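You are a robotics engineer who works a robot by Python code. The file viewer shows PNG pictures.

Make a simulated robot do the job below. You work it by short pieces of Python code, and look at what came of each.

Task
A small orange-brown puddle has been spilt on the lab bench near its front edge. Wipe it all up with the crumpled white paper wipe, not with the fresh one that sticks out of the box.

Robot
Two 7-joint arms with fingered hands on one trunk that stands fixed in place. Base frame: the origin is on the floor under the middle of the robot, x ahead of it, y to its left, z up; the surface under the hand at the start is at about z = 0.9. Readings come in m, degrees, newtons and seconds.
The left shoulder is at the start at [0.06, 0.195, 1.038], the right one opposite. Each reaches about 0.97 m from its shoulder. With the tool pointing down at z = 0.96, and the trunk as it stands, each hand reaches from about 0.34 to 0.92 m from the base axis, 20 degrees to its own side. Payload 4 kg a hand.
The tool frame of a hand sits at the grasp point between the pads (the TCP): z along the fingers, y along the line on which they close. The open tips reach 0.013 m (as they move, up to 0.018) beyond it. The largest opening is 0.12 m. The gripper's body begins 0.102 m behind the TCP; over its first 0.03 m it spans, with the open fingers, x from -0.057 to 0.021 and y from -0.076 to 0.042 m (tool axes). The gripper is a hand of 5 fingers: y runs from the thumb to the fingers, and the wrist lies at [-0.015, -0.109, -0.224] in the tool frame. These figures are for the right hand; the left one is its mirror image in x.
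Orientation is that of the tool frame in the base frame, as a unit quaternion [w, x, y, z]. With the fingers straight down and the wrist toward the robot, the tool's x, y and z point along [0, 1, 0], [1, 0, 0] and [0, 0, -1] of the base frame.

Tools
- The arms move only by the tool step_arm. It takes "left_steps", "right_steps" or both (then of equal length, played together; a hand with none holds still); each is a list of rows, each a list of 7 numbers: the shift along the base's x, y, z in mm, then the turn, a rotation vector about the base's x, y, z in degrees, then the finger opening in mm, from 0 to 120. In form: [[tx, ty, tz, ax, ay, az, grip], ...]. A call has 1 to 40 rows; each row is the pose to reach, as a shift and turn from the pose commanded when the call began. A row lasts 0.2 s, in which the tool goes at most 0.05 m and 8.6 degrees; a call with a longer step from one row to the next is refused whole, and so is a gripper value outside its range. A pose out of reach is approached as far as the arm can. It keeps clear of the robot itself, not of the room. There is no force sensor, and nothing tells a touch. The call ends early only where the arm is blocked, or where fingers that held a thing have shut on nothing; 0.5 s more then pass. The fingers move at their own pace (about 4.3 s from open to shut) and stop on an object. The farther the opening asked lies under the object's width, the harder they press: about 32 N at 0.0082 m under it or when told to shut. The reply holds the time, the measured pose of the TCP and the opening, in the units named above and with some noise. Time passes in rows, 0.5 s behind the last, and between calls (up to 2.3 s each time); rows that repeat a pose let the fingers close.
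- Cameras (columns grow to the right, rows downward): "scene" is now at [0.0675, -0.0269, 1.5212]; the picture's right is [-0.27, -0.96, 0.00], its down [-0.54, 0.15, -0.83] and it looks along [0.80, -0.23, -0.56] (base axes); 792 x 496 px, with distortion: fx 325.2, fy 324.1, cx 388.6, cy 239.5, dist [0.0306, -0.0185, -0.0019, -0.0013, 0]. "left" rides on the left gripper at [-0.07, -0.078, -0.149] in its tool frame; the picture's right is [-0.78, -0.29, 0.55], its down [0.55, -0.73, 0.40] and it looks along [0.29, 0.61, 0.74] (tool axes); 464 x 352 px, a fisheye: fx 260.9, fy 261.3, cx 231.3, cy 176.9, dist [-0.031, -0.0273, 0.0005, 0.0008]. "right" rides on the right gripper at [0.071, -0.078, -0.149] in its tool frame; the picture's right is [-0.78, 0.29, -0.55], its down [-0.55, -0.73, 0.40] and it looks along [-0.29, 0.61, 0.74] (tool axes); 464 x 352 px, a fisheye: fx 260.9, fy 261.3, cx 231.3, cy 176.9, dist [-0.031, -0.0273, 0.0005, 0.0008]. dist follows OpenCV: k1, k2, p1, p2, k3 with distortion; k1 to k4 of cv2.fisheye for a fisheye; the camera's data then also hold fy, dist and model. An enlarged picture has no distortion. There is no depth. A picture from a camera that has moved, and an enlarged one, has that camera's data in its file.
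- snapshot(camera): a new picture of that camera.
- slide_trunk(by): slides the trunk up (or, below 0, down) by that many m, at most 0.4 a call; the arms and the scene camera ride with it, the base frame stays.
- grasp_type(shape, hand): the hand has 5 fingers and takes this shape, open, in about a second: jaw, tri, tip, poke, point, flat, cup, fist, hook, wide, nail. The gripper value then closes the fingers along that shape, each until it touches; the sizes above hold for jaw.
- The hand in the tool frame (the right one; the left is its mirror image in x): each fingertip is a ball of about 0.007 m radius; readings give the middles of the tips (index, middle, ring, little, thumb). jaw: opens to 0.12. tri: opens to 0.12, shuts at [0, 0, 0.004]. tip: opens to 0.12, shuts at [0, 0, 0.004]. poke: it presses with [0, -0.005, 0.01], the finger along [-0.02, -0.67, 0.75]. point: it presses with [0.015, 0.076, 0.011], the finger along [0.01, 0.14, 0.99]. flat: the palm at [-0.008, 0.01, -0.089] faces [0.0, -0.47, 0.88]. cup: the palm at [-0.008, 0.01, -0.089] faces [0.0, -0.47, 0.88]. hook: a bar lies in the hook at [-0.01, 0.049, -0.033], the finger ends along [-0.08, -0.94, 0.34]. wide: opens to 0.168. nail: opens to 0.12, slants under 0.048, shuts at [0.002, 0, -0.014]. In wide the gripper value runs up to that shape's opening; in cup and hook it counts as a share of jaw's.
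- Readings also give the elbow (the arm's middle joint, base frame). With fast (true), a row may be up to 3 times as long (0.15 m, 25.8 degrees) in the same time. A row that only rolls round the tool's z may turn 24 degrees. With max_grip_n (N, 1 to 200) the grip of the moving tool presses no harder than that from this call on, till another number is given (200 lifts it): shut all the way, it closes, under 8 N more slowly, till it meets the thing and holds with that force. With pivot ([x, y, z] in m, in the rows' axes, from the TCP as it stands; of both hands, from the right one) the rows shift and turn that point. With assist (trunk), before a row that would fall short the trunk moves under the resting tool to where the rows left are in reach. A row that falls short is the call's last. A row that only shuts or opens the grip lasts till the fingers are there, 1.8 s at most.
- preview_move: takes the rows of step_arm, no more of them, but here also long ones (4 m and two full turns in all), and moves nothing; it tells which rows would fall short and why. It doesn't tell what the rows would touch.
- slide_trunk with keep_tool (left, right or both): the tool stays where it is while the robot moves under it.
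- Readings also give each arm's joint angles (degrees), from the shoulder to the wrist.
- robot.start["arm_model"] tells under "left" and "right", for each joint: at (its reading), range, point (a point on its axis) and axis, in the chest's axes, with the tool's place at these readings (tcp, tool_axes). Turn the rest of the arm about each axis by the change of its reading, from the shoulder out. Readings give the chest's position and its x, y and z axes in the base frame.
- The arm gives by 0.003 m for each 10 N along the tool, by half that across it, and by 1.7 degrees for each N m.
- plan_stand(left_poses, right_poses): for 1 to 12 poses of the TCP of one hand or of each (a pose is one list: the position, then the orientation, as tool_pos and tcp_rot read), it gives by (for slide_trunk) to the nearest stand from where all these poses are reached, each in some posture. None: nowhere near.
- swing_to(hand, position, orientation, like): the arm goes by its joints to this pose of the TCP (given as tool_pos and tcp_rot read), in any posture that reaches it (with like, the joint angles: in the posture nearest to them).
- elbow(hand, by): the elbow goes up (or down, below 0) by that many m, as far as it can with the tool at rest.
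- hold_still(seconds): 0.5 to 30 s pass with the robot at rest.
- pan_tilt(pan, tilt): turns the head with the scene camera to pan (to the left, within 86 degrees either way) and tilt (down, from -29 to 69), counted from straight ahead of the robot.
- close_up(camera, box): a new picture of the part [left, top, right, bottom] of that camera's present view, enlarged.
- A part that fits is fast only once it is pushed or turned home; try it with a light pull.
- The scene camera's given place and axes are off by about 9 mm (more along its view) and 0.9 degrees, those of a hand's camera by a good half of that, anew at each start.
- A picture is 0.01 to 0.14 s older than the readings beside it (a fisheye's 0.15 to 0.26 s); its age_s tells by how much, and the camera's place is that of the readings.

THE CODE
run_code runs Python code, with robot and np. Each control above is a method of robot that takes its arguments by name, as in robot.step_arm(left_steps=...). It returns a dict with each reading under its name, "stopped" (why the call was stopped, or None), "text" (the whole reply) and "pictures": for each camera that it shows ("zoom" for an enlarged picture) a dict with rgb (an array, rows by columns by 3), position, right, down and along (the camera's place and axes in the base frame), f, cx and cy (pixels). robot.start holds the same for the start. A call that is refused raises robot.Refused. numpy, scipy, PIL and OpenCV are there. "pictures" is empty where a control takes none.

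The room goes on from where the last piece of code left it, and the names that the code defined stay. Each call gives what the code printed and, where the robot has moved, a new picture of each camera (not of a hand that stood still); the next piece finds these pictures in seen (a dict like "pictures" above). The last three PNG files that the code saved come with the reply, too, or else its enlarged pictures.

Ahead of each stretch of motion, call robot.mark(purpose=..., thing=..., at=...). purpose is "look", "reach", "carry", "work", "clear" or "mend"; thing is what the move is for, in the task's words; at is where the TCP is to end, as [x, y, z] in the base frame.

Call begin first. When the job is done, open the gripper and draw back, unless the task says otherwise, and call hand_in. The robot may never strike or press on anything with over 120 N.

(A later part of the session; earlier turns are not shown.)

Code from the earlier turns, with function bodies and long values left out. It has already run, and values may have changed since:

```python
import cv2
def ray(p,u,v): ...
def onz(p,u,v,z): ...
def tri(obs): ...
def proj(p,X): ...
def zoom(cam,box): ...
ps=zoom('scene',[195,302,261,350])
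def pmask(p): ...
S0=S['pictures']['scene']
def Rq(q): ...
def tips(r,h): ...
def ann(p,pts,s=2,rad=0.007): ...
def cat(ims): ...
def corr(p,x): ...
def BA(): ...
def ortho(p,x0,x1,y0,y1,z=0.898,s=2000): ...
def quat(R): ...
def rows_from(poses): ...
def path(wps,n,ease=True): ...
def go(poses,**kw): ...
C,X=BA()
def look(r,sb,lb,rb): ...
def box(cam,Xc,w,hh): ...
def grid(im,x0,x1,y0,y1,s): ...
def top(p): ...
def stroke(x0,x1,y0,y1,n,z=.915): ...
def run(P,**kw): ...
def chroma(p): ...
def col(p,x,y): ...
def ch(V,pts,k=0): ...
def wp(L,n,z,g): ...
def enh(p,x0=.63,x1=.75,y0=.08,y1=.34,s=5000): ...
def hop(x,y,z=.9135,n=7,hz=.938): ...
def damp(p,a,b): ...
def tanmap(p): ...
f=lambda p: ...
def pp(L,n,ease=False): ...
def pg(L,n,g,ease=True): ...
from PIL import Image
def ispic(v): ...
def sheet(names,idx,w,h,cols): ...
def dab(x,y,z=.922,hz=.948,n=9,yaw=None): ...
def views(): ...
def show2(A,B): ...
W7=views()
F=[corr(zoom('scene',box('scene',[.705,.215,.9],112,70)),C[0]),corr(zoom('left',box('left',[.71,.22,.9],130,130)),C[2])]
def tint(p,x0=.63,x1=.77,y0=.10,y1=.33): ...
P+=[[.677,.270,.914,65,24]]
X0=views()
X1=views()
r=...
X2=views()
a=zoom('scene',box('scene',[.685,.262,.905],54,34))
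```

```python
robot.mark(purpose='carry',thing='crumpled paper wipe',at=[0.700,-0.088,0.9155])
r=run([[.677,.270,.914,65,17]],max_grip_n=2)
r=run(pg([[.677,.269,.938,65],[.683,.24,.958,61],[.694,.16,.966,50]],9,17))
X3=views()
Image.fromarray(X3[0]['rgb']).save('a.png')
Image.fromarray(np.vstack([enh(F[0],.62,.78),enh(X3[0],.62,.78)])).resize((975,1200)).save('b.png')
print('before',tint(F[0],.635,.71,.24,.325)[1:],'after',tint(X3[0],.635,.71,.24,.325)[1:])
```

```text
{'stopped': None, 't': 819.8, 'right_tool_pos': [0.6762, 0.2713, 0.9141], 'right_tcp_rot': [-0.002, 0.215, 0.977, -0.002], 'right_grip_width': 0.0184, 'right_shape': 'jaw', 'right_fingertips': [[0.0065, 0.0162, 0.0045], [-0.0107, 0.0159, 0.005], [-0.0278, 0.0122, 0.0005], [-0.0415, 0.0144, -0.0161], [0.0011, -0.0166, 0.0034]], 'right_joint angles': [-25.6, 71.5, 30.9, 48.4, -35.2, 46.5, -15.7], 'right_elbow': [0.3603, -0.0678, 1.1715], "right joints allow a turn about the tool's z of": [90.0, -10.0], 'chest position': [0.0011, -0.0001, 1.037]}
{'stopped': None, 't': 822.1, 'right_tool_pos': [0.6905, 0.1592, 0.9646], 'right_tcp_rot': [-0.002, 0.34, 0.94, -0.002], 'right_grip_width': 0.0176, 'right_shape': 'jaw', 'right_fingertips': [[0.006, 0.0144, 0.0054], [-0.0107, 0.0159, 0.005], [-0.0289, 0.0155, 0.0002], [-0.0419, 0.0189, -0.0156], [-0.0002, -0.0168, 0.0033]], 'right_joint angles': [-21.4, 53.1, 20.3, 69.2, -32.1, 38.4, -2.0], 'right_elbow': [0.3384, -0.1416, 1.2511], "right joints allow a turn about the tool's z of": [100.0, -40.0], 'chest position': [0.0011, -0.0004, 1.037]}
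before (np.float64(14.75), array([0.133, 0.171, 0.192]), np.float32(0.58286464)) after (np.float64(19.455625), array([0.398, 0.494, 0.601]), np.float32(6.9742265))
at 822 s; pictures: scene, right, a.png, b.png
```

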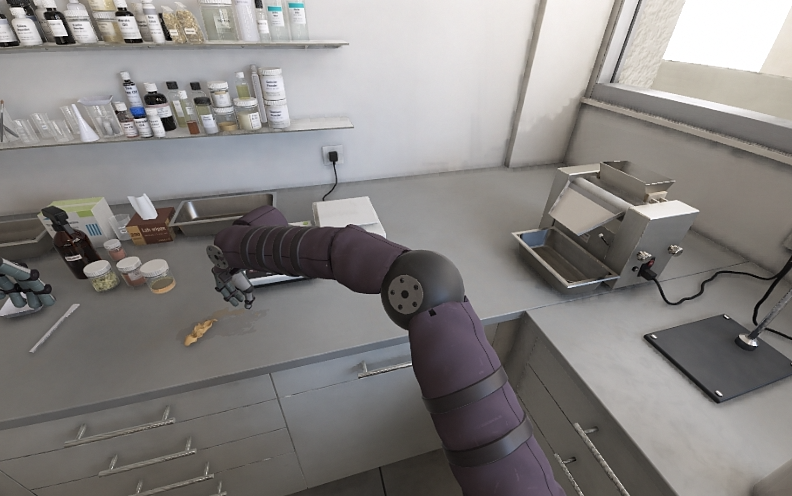

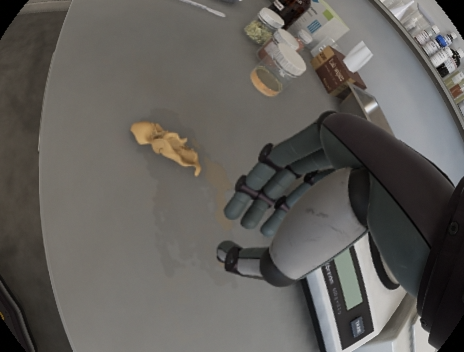

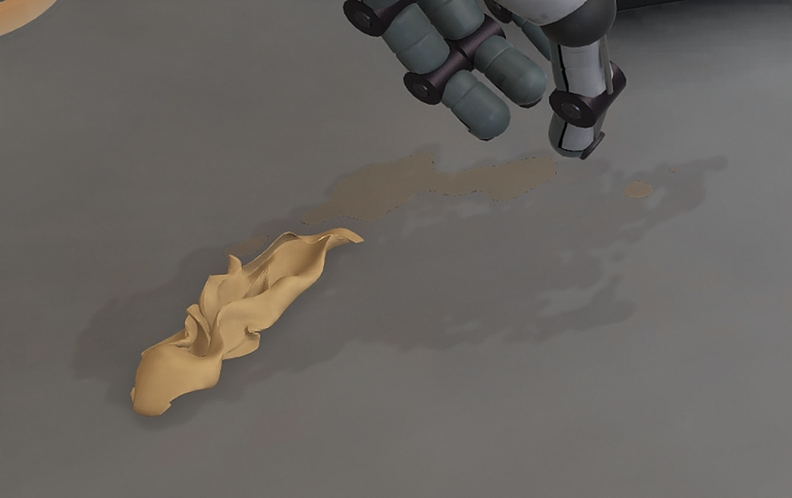

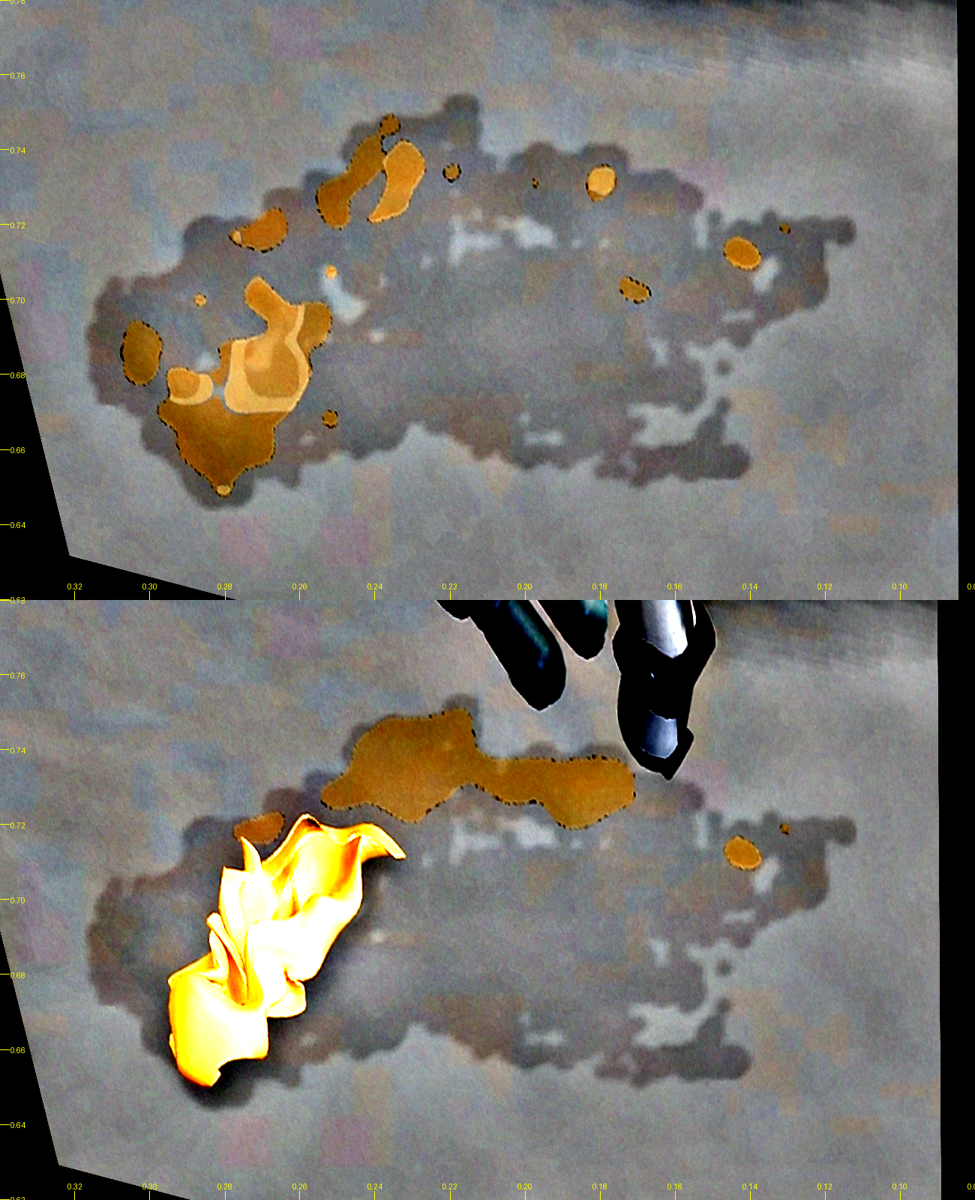

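```python
robot.mark(purpose='mend',thing='crumpled paper wipe',at=[0.678,0.269,0.914])
P=pg([[.684,.235,.960,61],[.678,.267,.94,65],[.678,.269,.914,65]],11,46)
P+=[[.678,.269,.914,65,14]]
r=run(P,max_grip_n=3)
a=zoom('right',[150,120,350,320]);Image.fromarray(a['rgb']).resize((700,700)).save('c.png')
robot.mark(purpose='carry',thing='crumpled paper wipe',at=[0.700,-0.088,0.9155])
r=run(pg([[.678,.268,.938,65],[.683,.24,.958,61],[.694,.16,.966,50]],10,14))
X3=views()
Image.fromarray(X3[0]['rgb']).save('a.png')
Image.fromarray(np.vstack([enh(F[0],.62,.78),enh(X3[0],.62,.78)])).resize((975,1200)).save('b.png')
print('before',tint(F[0],.635,.71,.24,.325)[1:],'after',tint(X3[0],.635,.71,.24,.325)[1:])
```

```text
{'stopped': None, 't': 826.1, 'right_tool_pos': [0.6769, 0.2687, 0.9147], 'right_tcp_rot': [-0.002, 0.217, 0.976, -0.001], 'right_grip_width': 0.0153, 'right_shape': 'jaw', 'right_fingertips': [[0.0056, 0.0133, 0.0036], [-0.0113, 0.0137, 0.004], [-0.0279, 0.0095, 0.0001], [-0.0414, 0.0121, -0.0146], [-0.0004, -0.0132, 0.0028]], 'right_joint angles': [-25.0, 71.2, 31.5, 49.3, -36.1, 46.2, -15.1], 'right_elbow': [0.3649, -0.0708, 1.1732], "right joints allow a turn about the tool's z of": [90.0, -10.0], 'chest position': [0.0016, 0.0012, 1.0376]}
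{'stopped': None, 't': 828.6, 'right_tool_pos': [0.6927, 0.1605, 0.9665], 'right_tcp_rot': [0.001, 0.341, 0.94, 0.0], 'right_grip_width': 0.0132, 'right_shape': 'jaw', 'right_fingertips': [[0.0064, 0.014, 0.0051], [-0.011, 0.0144, 0.0053], [-0.0279, 0.0144, 0.0002], [-0.0418, 0.0172, -0.0145], [0.0002, -0.0152, 0.0044]], 'right_joint angles': [-21.0, 53.5, 21.2, 68.7, -33.2, 38.8, -1.7], 'right_elbow': [0.3419, -0.1418, 1.2491], "right joints allow a turn about the tool's z of": [100.0, -40.0], 'chest position': [0.0016, 0.0009, 1.0376]}
before (np.float64(14.75), array([0.133, 0.171, 0.192]), np.float32(0.58286464)) after (np.float64(13.671875), array([0.182, 0.485, 0.591]), np.float32(4.4523563))
at 829 s; pictures: scene, right, c.png, a.png, b.png
```

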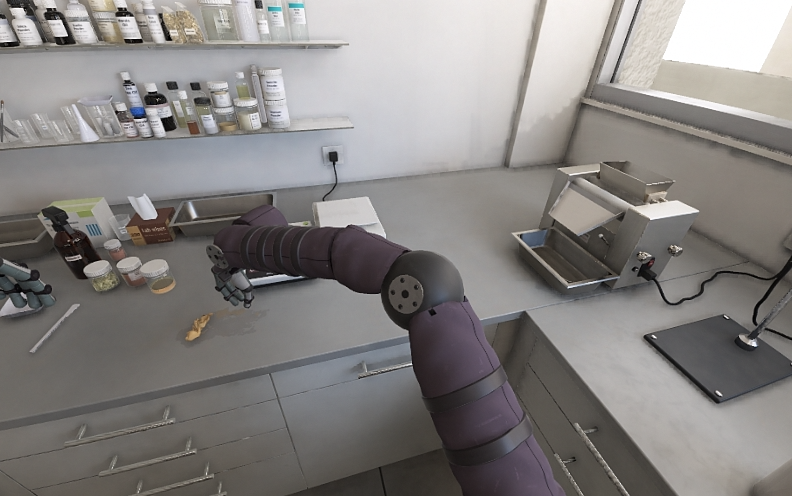

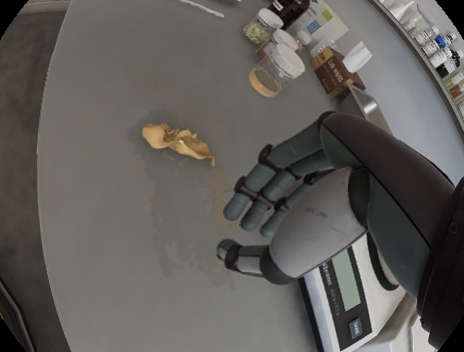

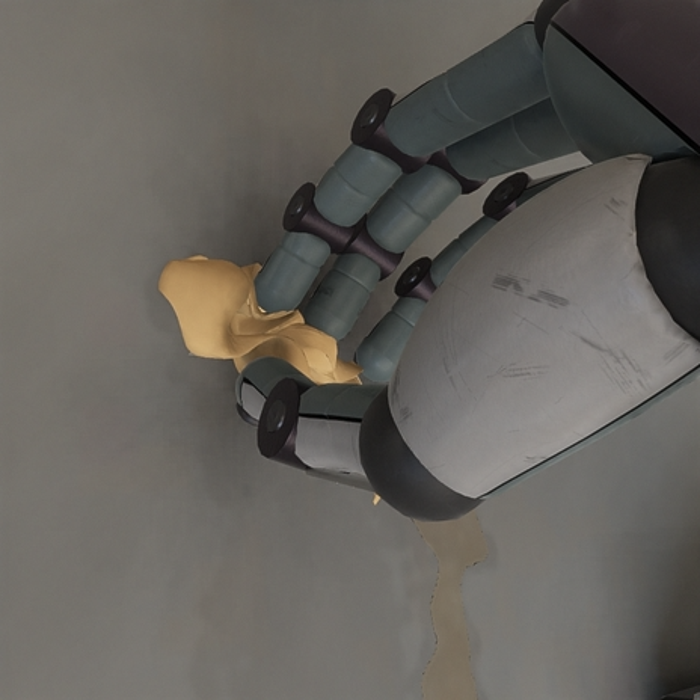

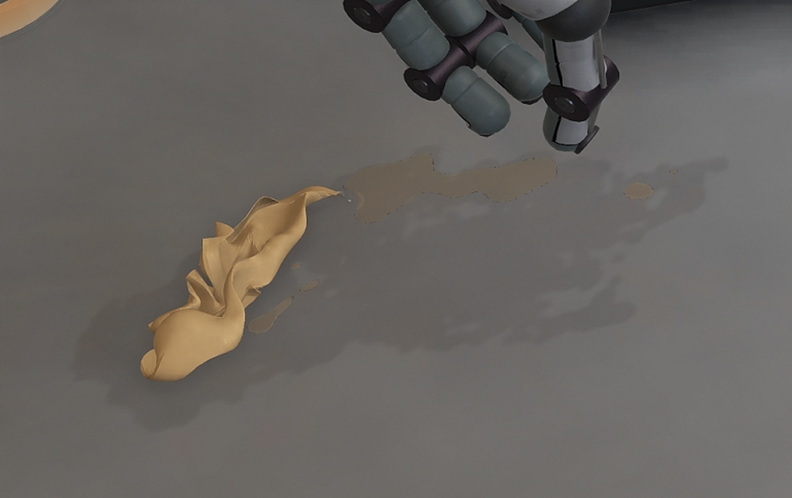

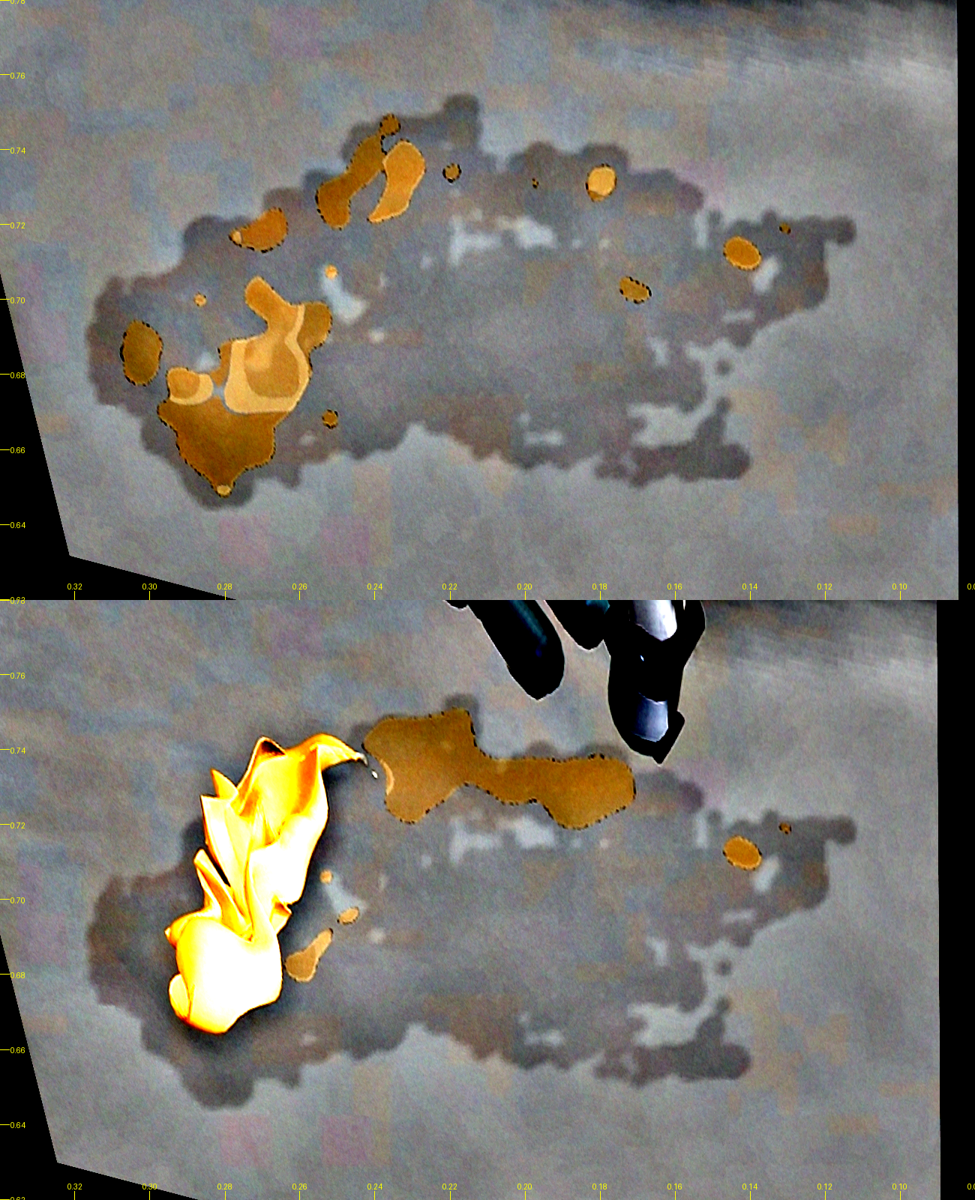

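```python
robot.mark(purpose='mend',thing='crumpled paper wipe',at=[0.695,0.272,0.9135])
P=pg([[.694,.235,.957,61],[.695,.270,.938,66],[.695,.272,.9135,66]],11,46)
P+=[[.695,.272,.9135,66,6]]*3
r=run(P,max_grip_n=4)
a=zoom('right',[150,120,350,320]);Image.fromarray(a['rgb']).resize((700,700)).save('c.png')
b=zoom('left',box('left',[.70,.265,.91],80,80));Image.fromarray(b['rgb']).resize((700,700)).save('b.png')
```

```text
{'stopped': None, 't': 833.0, 'right_tool_pos': [0.6926, 0.27, 0.9143], 'right_tcp_rot': [0.0, 0.21, 0.978, -0.001], 'right_grip_width': 0.0054, 'right_shape': 'jaw', 'right_fingertips': [[0.0049, 0.0067, 0.0045], [-0.0104, 0.0096, 0.0039], [-0.0277, 0.0043, -0.0001], [-0.0428, 0.0069, -0.0152], [-0.0002, -0.0094, 0.0039]], 'right_joint angles': [-26.3, 75.7, 33.2, 39.4, -35.7, 50.9, -19.9], 'right_elbow': [0.3639, -0.0497, 1.1522], "right joints allow a turn about the tool's z of": [80.0, 0.0], 'chest position': [0.0017, 0.0013, 1.0376]}
at 833 s; pictures: scene, right, c.png, b.png
```

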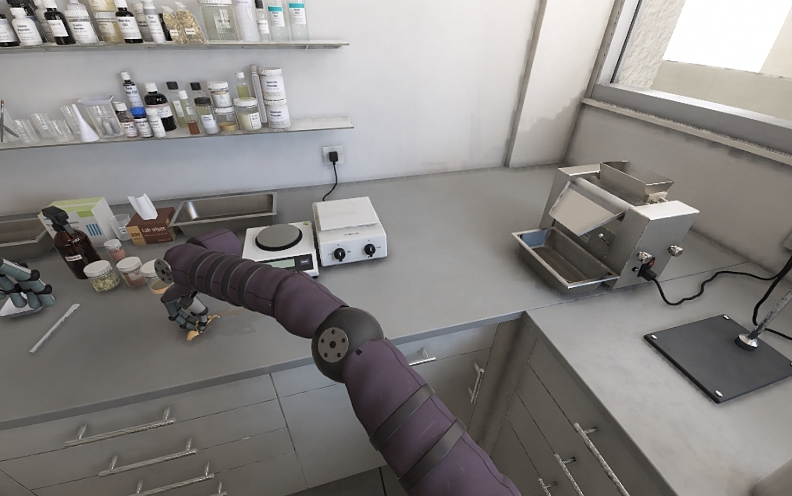

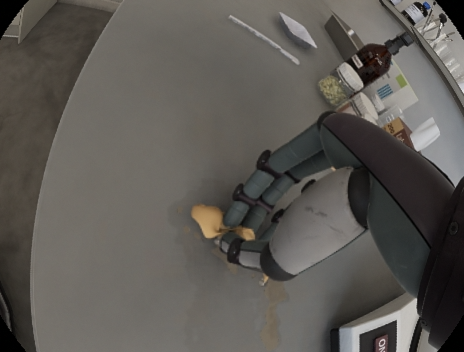

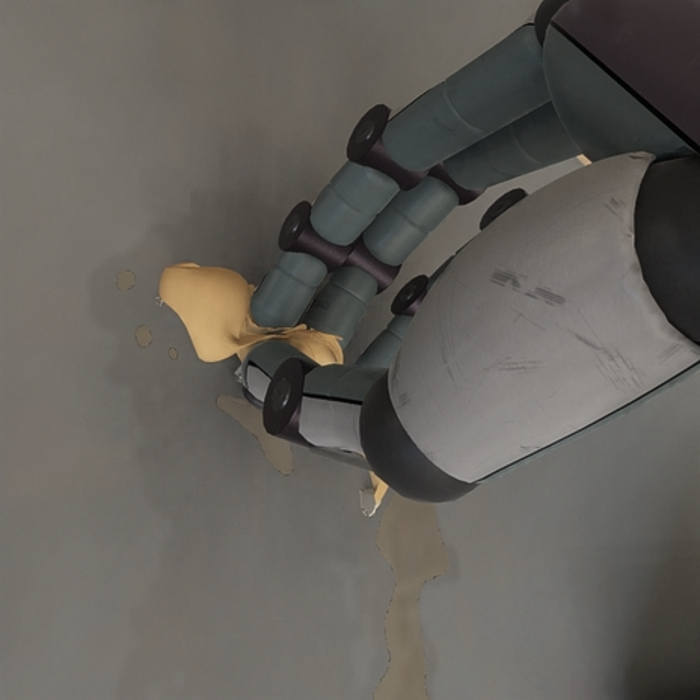

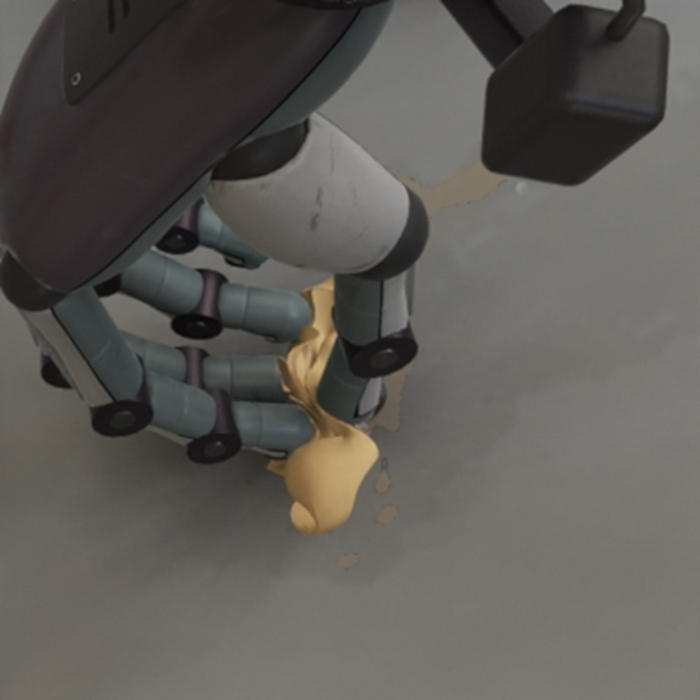

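```python
robot.mark(purpose='carry',thing='crumpled paper wipe',at=[0.700,-0.088,0.9155])
r=run(pg([[.695,.270,.938,66],[.696,.24,.957,61],[.698,.15,.968,50]],10,6))
X4=views()
Image.fromarray(X4[0]['rgb']).save('a.png')
Image.fromarray(np.vstack([enh(W7[0],.62,.78),enh(X4[0],.62,.78)])).resize((975,1200)).save('b.png')
print('before',tint(F[0],.635,.71,.24,.325)[1:],tint(W7[0],.635,.71,.24,.325)[1:],'after',tint(X4[0],.635,.71,.24,.325)[1:])
```

```text
{'stopped': None, 't': 835.7, 'right_tool_pos': [0.6976, 0.1496, 0.9682], 'right_tcp_rot': [0.0, 0.341, 0.94, -0.001], 'right_grip_width': 0.0, 'right_shape': 'jaw', 'right_fingertips': [[0.006, 0.0049, 0.0052], [-0.0105, 0.0061, 0.0048], [-0.0277, 0.0, 0.0], [-0.0429, 0.0036, -0.0148], [0.0001, -0.0095, 0.0045]], 'right_joint angles': [-19.5, 53.0, 22.2, 69.1, -33.9, 39.0, -2.0], 'right_elbow': [0.3399, -0.1512, 1.2491], "right joints allow a turn about the tool's z of": [100.0, -40.0], 'chest position': [0.0016, 0.0009, 1.0374]}
before (np.float64(14.75), array([0.133, 0.171, 0.192]), np.float32(0.58286464)) (np.float64(12.08625), array([0.121, 0.164, 0.182]), np.float32(0.38388786)) after (np.float64(8.898125), array([0.118, 0.174, 0.202]), np.float32(0.3706654))
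at 836 s; pictures: scene, right, a.png, b.png
```

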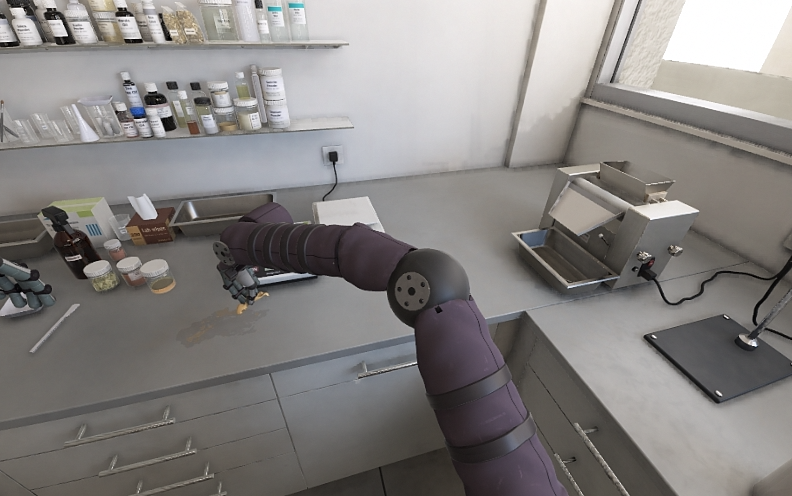

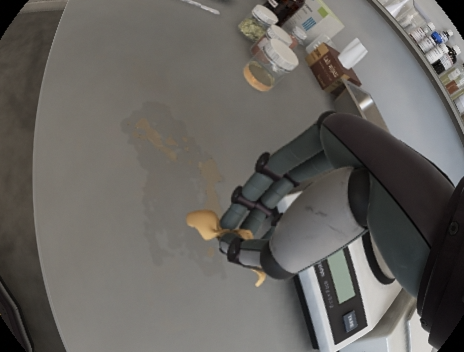

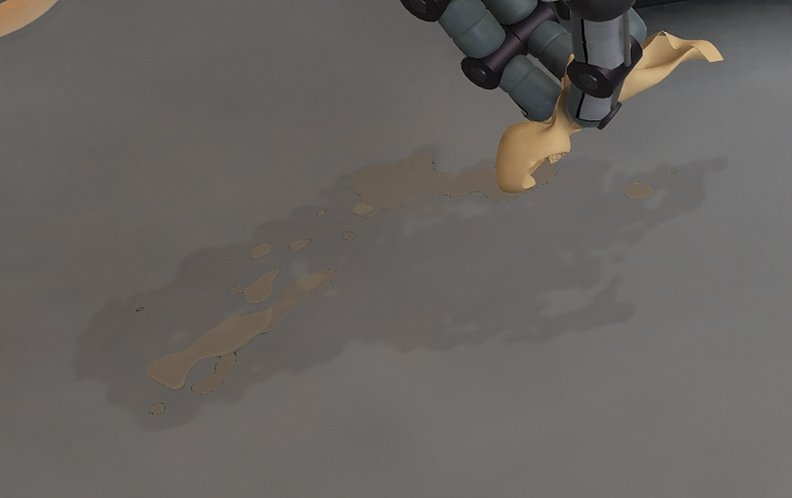

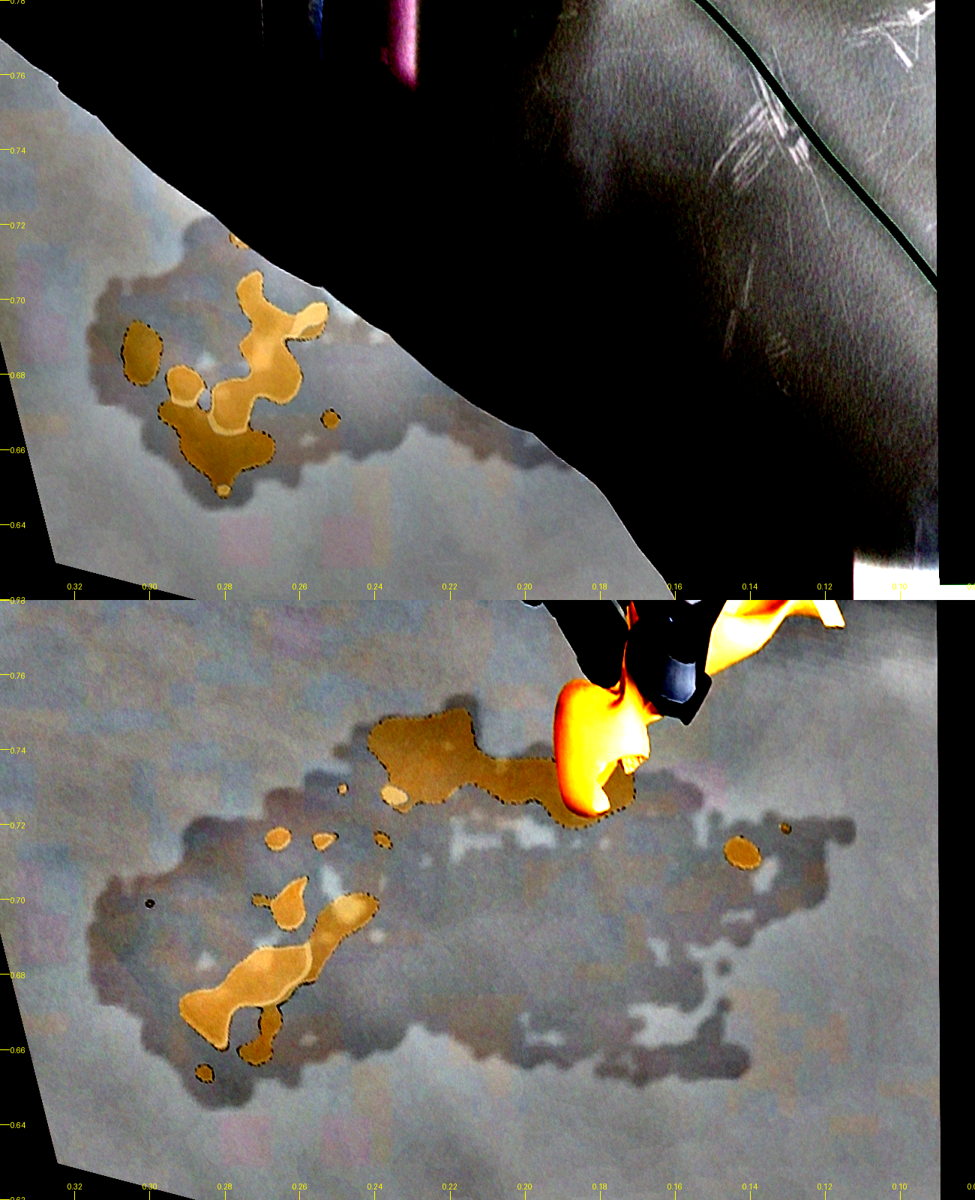

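```python
robot.mark(purpose='carry',thing='crumpled paper wipe',at=[0.700,-0.088,0.916])
r=run(pg([[.699,.04,.970,32],[.700,-.06,.960,16],[.700,-.086,.94,12],[.700,-.088,.916,12]],14,6))
robot.mark(purpose='clear',thing='crumpled paper wipe',at=[0.700,-0.088,0.96])
r=run([[.700,-.088,.916,12,52]]+[[.700,-.088,z,12,g] for z,g in ((.921,57),(.931,62),(.944,67),(.955,72),(.960,76))])
Y=look(r,box('scene',[.70,-.09,.92],110,70),box('left',[.70,-.09,.92],90,90),[130,120,350,340])
```

```text
{'stopped': None, 't': 839.0, 'right_tool_pos': [0.6988, -0.088, 0.917], 'right_tcp_rot': [0.001, 0.63, 0.777, 0.0], 'right_grip_width': 0.0, 'right_shape': 'jaw', 'right_fingertips': [[0.006, 0.0049, 0.0052], [-0.0105, 0.0061, 0.0048], [-0.0277, 0.0, 0.0], [-0.0429, 0.0036, -0.0148], [0.0001, -0.0095, 0.0045]], 'right_joint angles': [-28.0, 37.1, -16.4, 99.5, -38.6, 15.1, 34.1], 'right_elbow': [0.2779, -0.1837, 1.32], "right joints allow a turn about the tool's z of": [130.0, -110.0], 'chest position': [0.0009, 0.0004, 1.0373]}
{'stopped': None, 't': 841.3, 'right_tool_pos': [0.6977, -0.0889, 0.9616], 'right_tcp_rot': [0.001, 0.63, 0.777, 0.0], 'right_grip_width': 0.0754, 'right_shape': 'jaw', 'right_fingertips': [[0.006, 0.0445, 0.0048], [-0.0112, 0.0454, 0.0047], [-0.0271, 0.0451, 0.0], [-0.0433, 0.0483, -0.0152], [0.0, -0.0461, 0.0043]], 'right_joint angles': [-26.4, 33.1, -12.0, 97.0, -36.9, 22.0, 30.7], 'right_elbow': [0.2638, -0.2016, 1.3266], "right joints allow a turn about the tool's z of": [120.0, -100.0], 'chest position': [0.0009, 0.0003, 1.0373]}
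Traceback (most recent call last):
  File "code75", line 5, in <module>
    Y=look(r,box('scene',[.70,-.09,.92],110,70),box('left',[.70,-.09,.92],90,90),[130,120,350,340])
  File "code11", line 6, in look
    a=zoom('scene',sb);b=zoom('left',lb);c=zoom('right',rb)
                         ~~~~^^^^^^^^^^^
  File "code2", line 28, in zoom
    def zoom(cam,box): return robot.close_up(camera=cam,box=box)['pictures']['zoom']
                              ~~~~~~~~~~~~~~^^^^^^^^^^^^^^^^^^^^
Refused: 468 is not a number from 0 to 464
at 841 s; pictures: scene, right, 452_zoom.png
```

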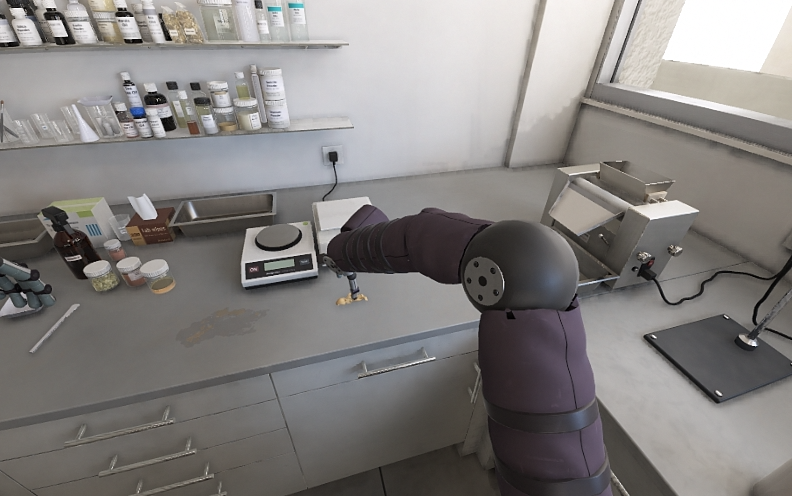

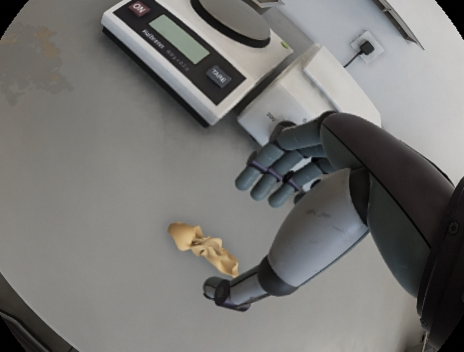

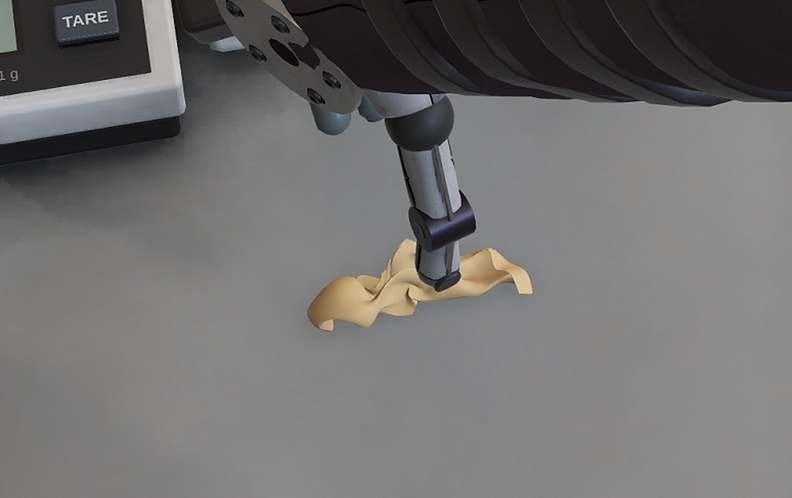

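```python
robot.mark(purpose='clear',thing='crumpled paper wipe',at=[0.62,-0.20,1.09])
r=run(path([[.685,-.11,1.02,10,90],[.62,-.20,1.09,0,110]],10))
E=robot.snapshot(camera='scene')['pictures']['scene']
Image.fromarray(np.vstack([S0['rgb'][150:380,0:440],E['rgb'][150:380,0:440]])).resize((1320,1380),Image.LANCZOS).save('a.png')
a=zoom('scene',box('scene',[.705,.215,.9],112,70));b=zoom('scene',box('scene',[.70,-.04,.9],130,82))
Image.fromarray(np.vstack([a['rgb'],b['rgb']])).save('b.png')
print(tint(corr(a,C[0]))[1:])
```

```text
{'stopped': None, 't': 844.5, 'right_tool_pos': [0.6184, -0.2003, 1.0908], 'right_tcp_rot': [0.002, 0.707, 0.707, 0.001], 'right_grip_width': 0.1079, 'right_shape': 'jaw', 'right_fingertips': [[0.0061, 0.0616, 0.0054], [-0.0108, 0.0619, 0.0047], [-0.0276, 0.0608, 0.0003], [-0.0431, 0.0641, -0.0158], [0.0004, -0.0611, 0.003]], 'right_joint angles': [-28.6, 10.2, -14.2, 104.5, -38.5, 38.2, 33.5], 'right_elbow': [0.1501, -0.2713, 1.3701], "right joints allow a turn about the tool's z of": [130.0, -120.0], 'chest position': [0.0005, 0.0, 1.0373]}
(np.float64(22.135625), array([0.121, 0.171, 0.199]), np.float32(0.86385775))
at 844 s; pictures: scene, right, a.png, b.png
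```

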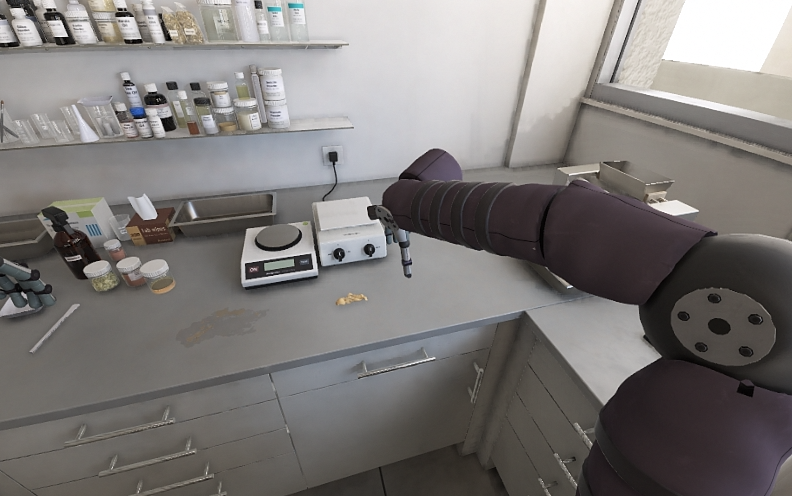

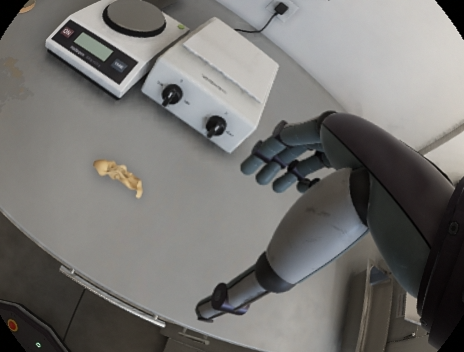

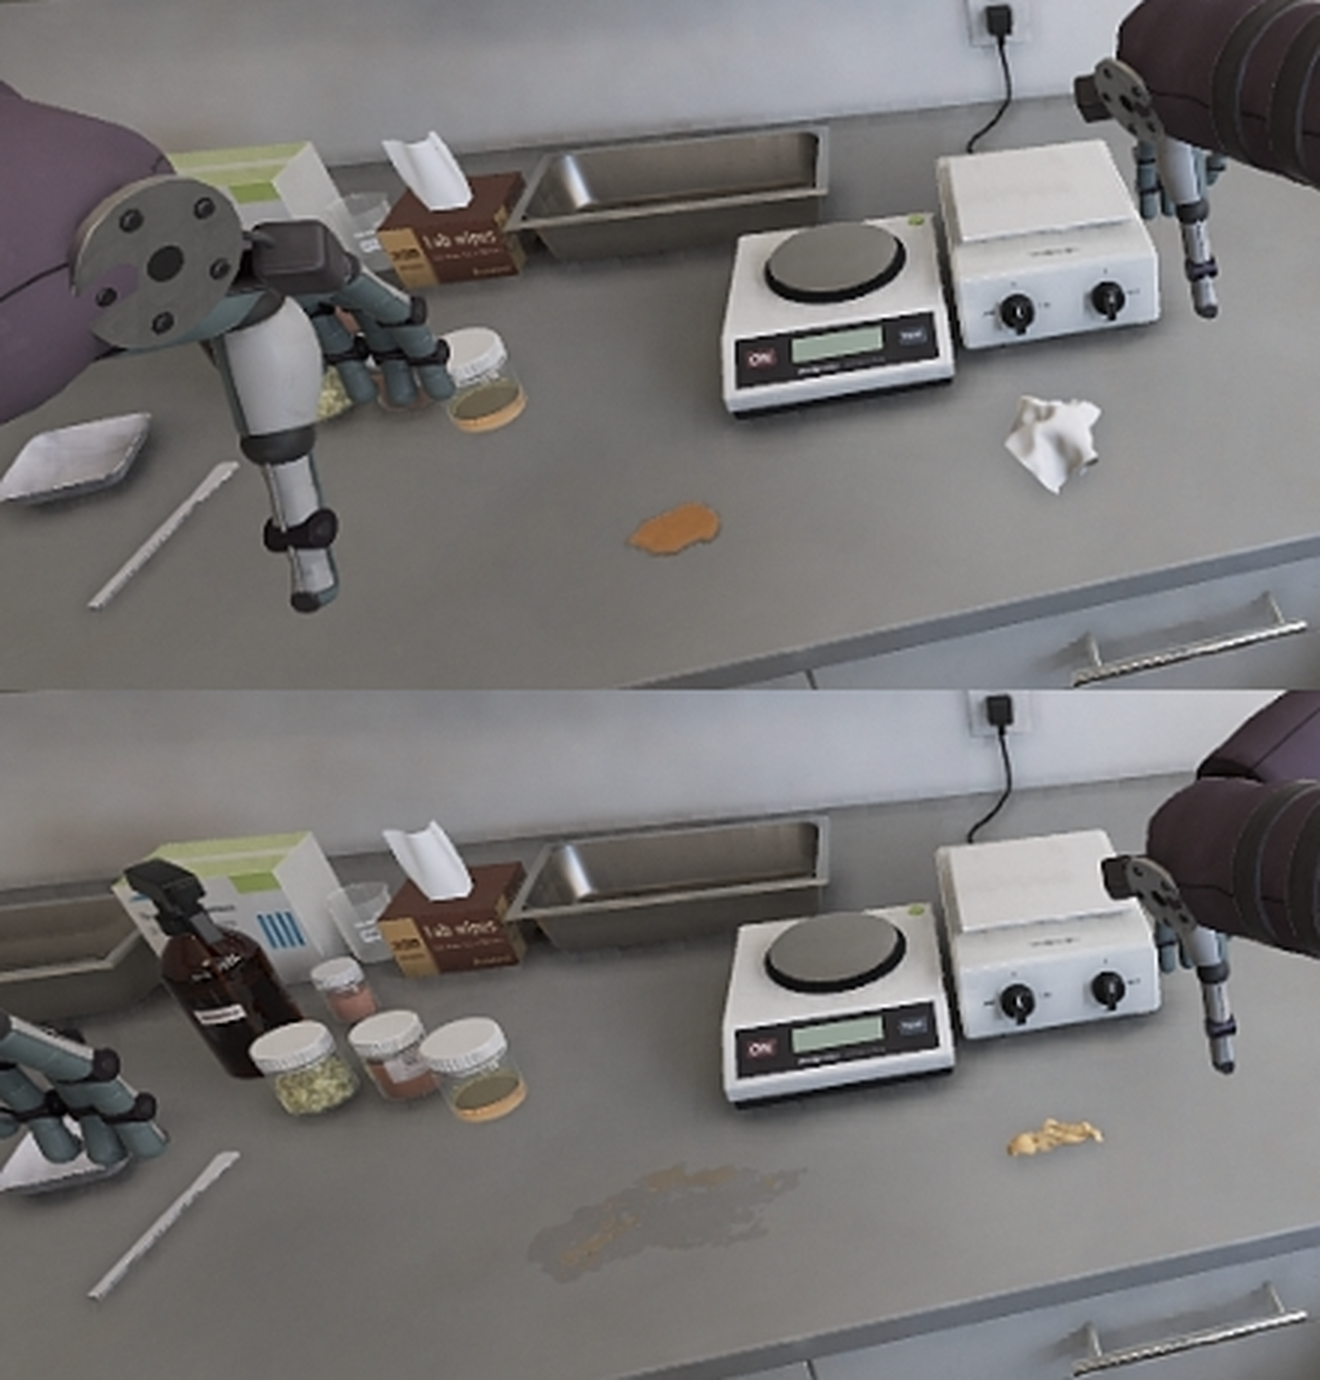

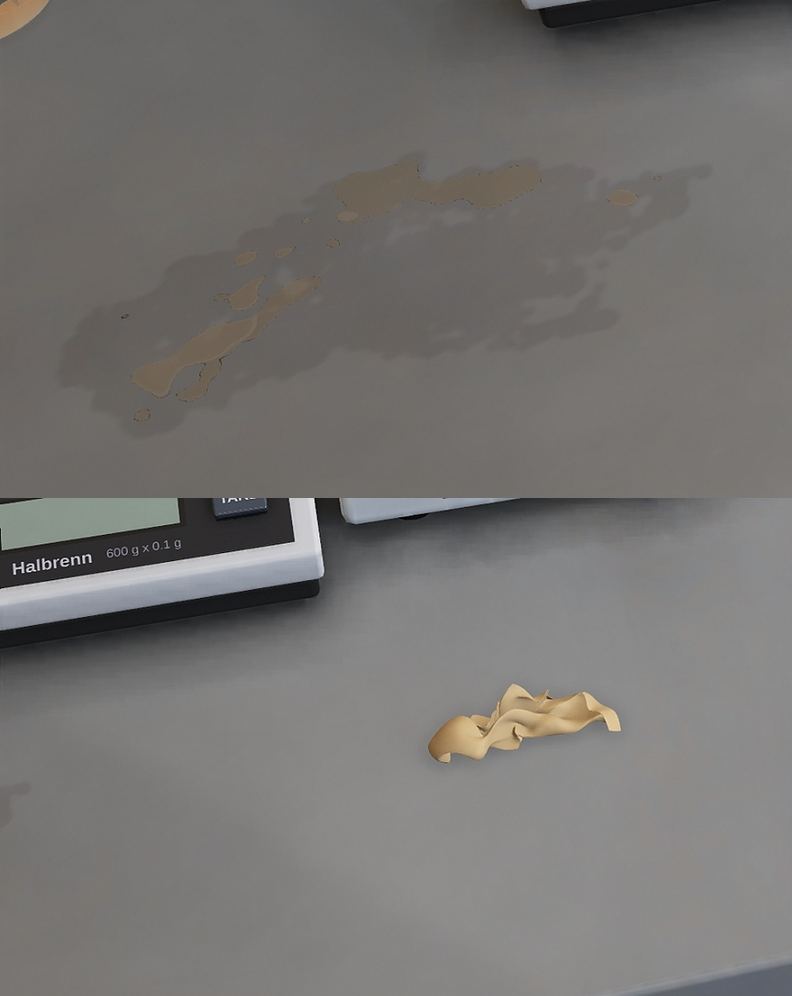

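Request:
hand_in()

```text
Handed in.
```

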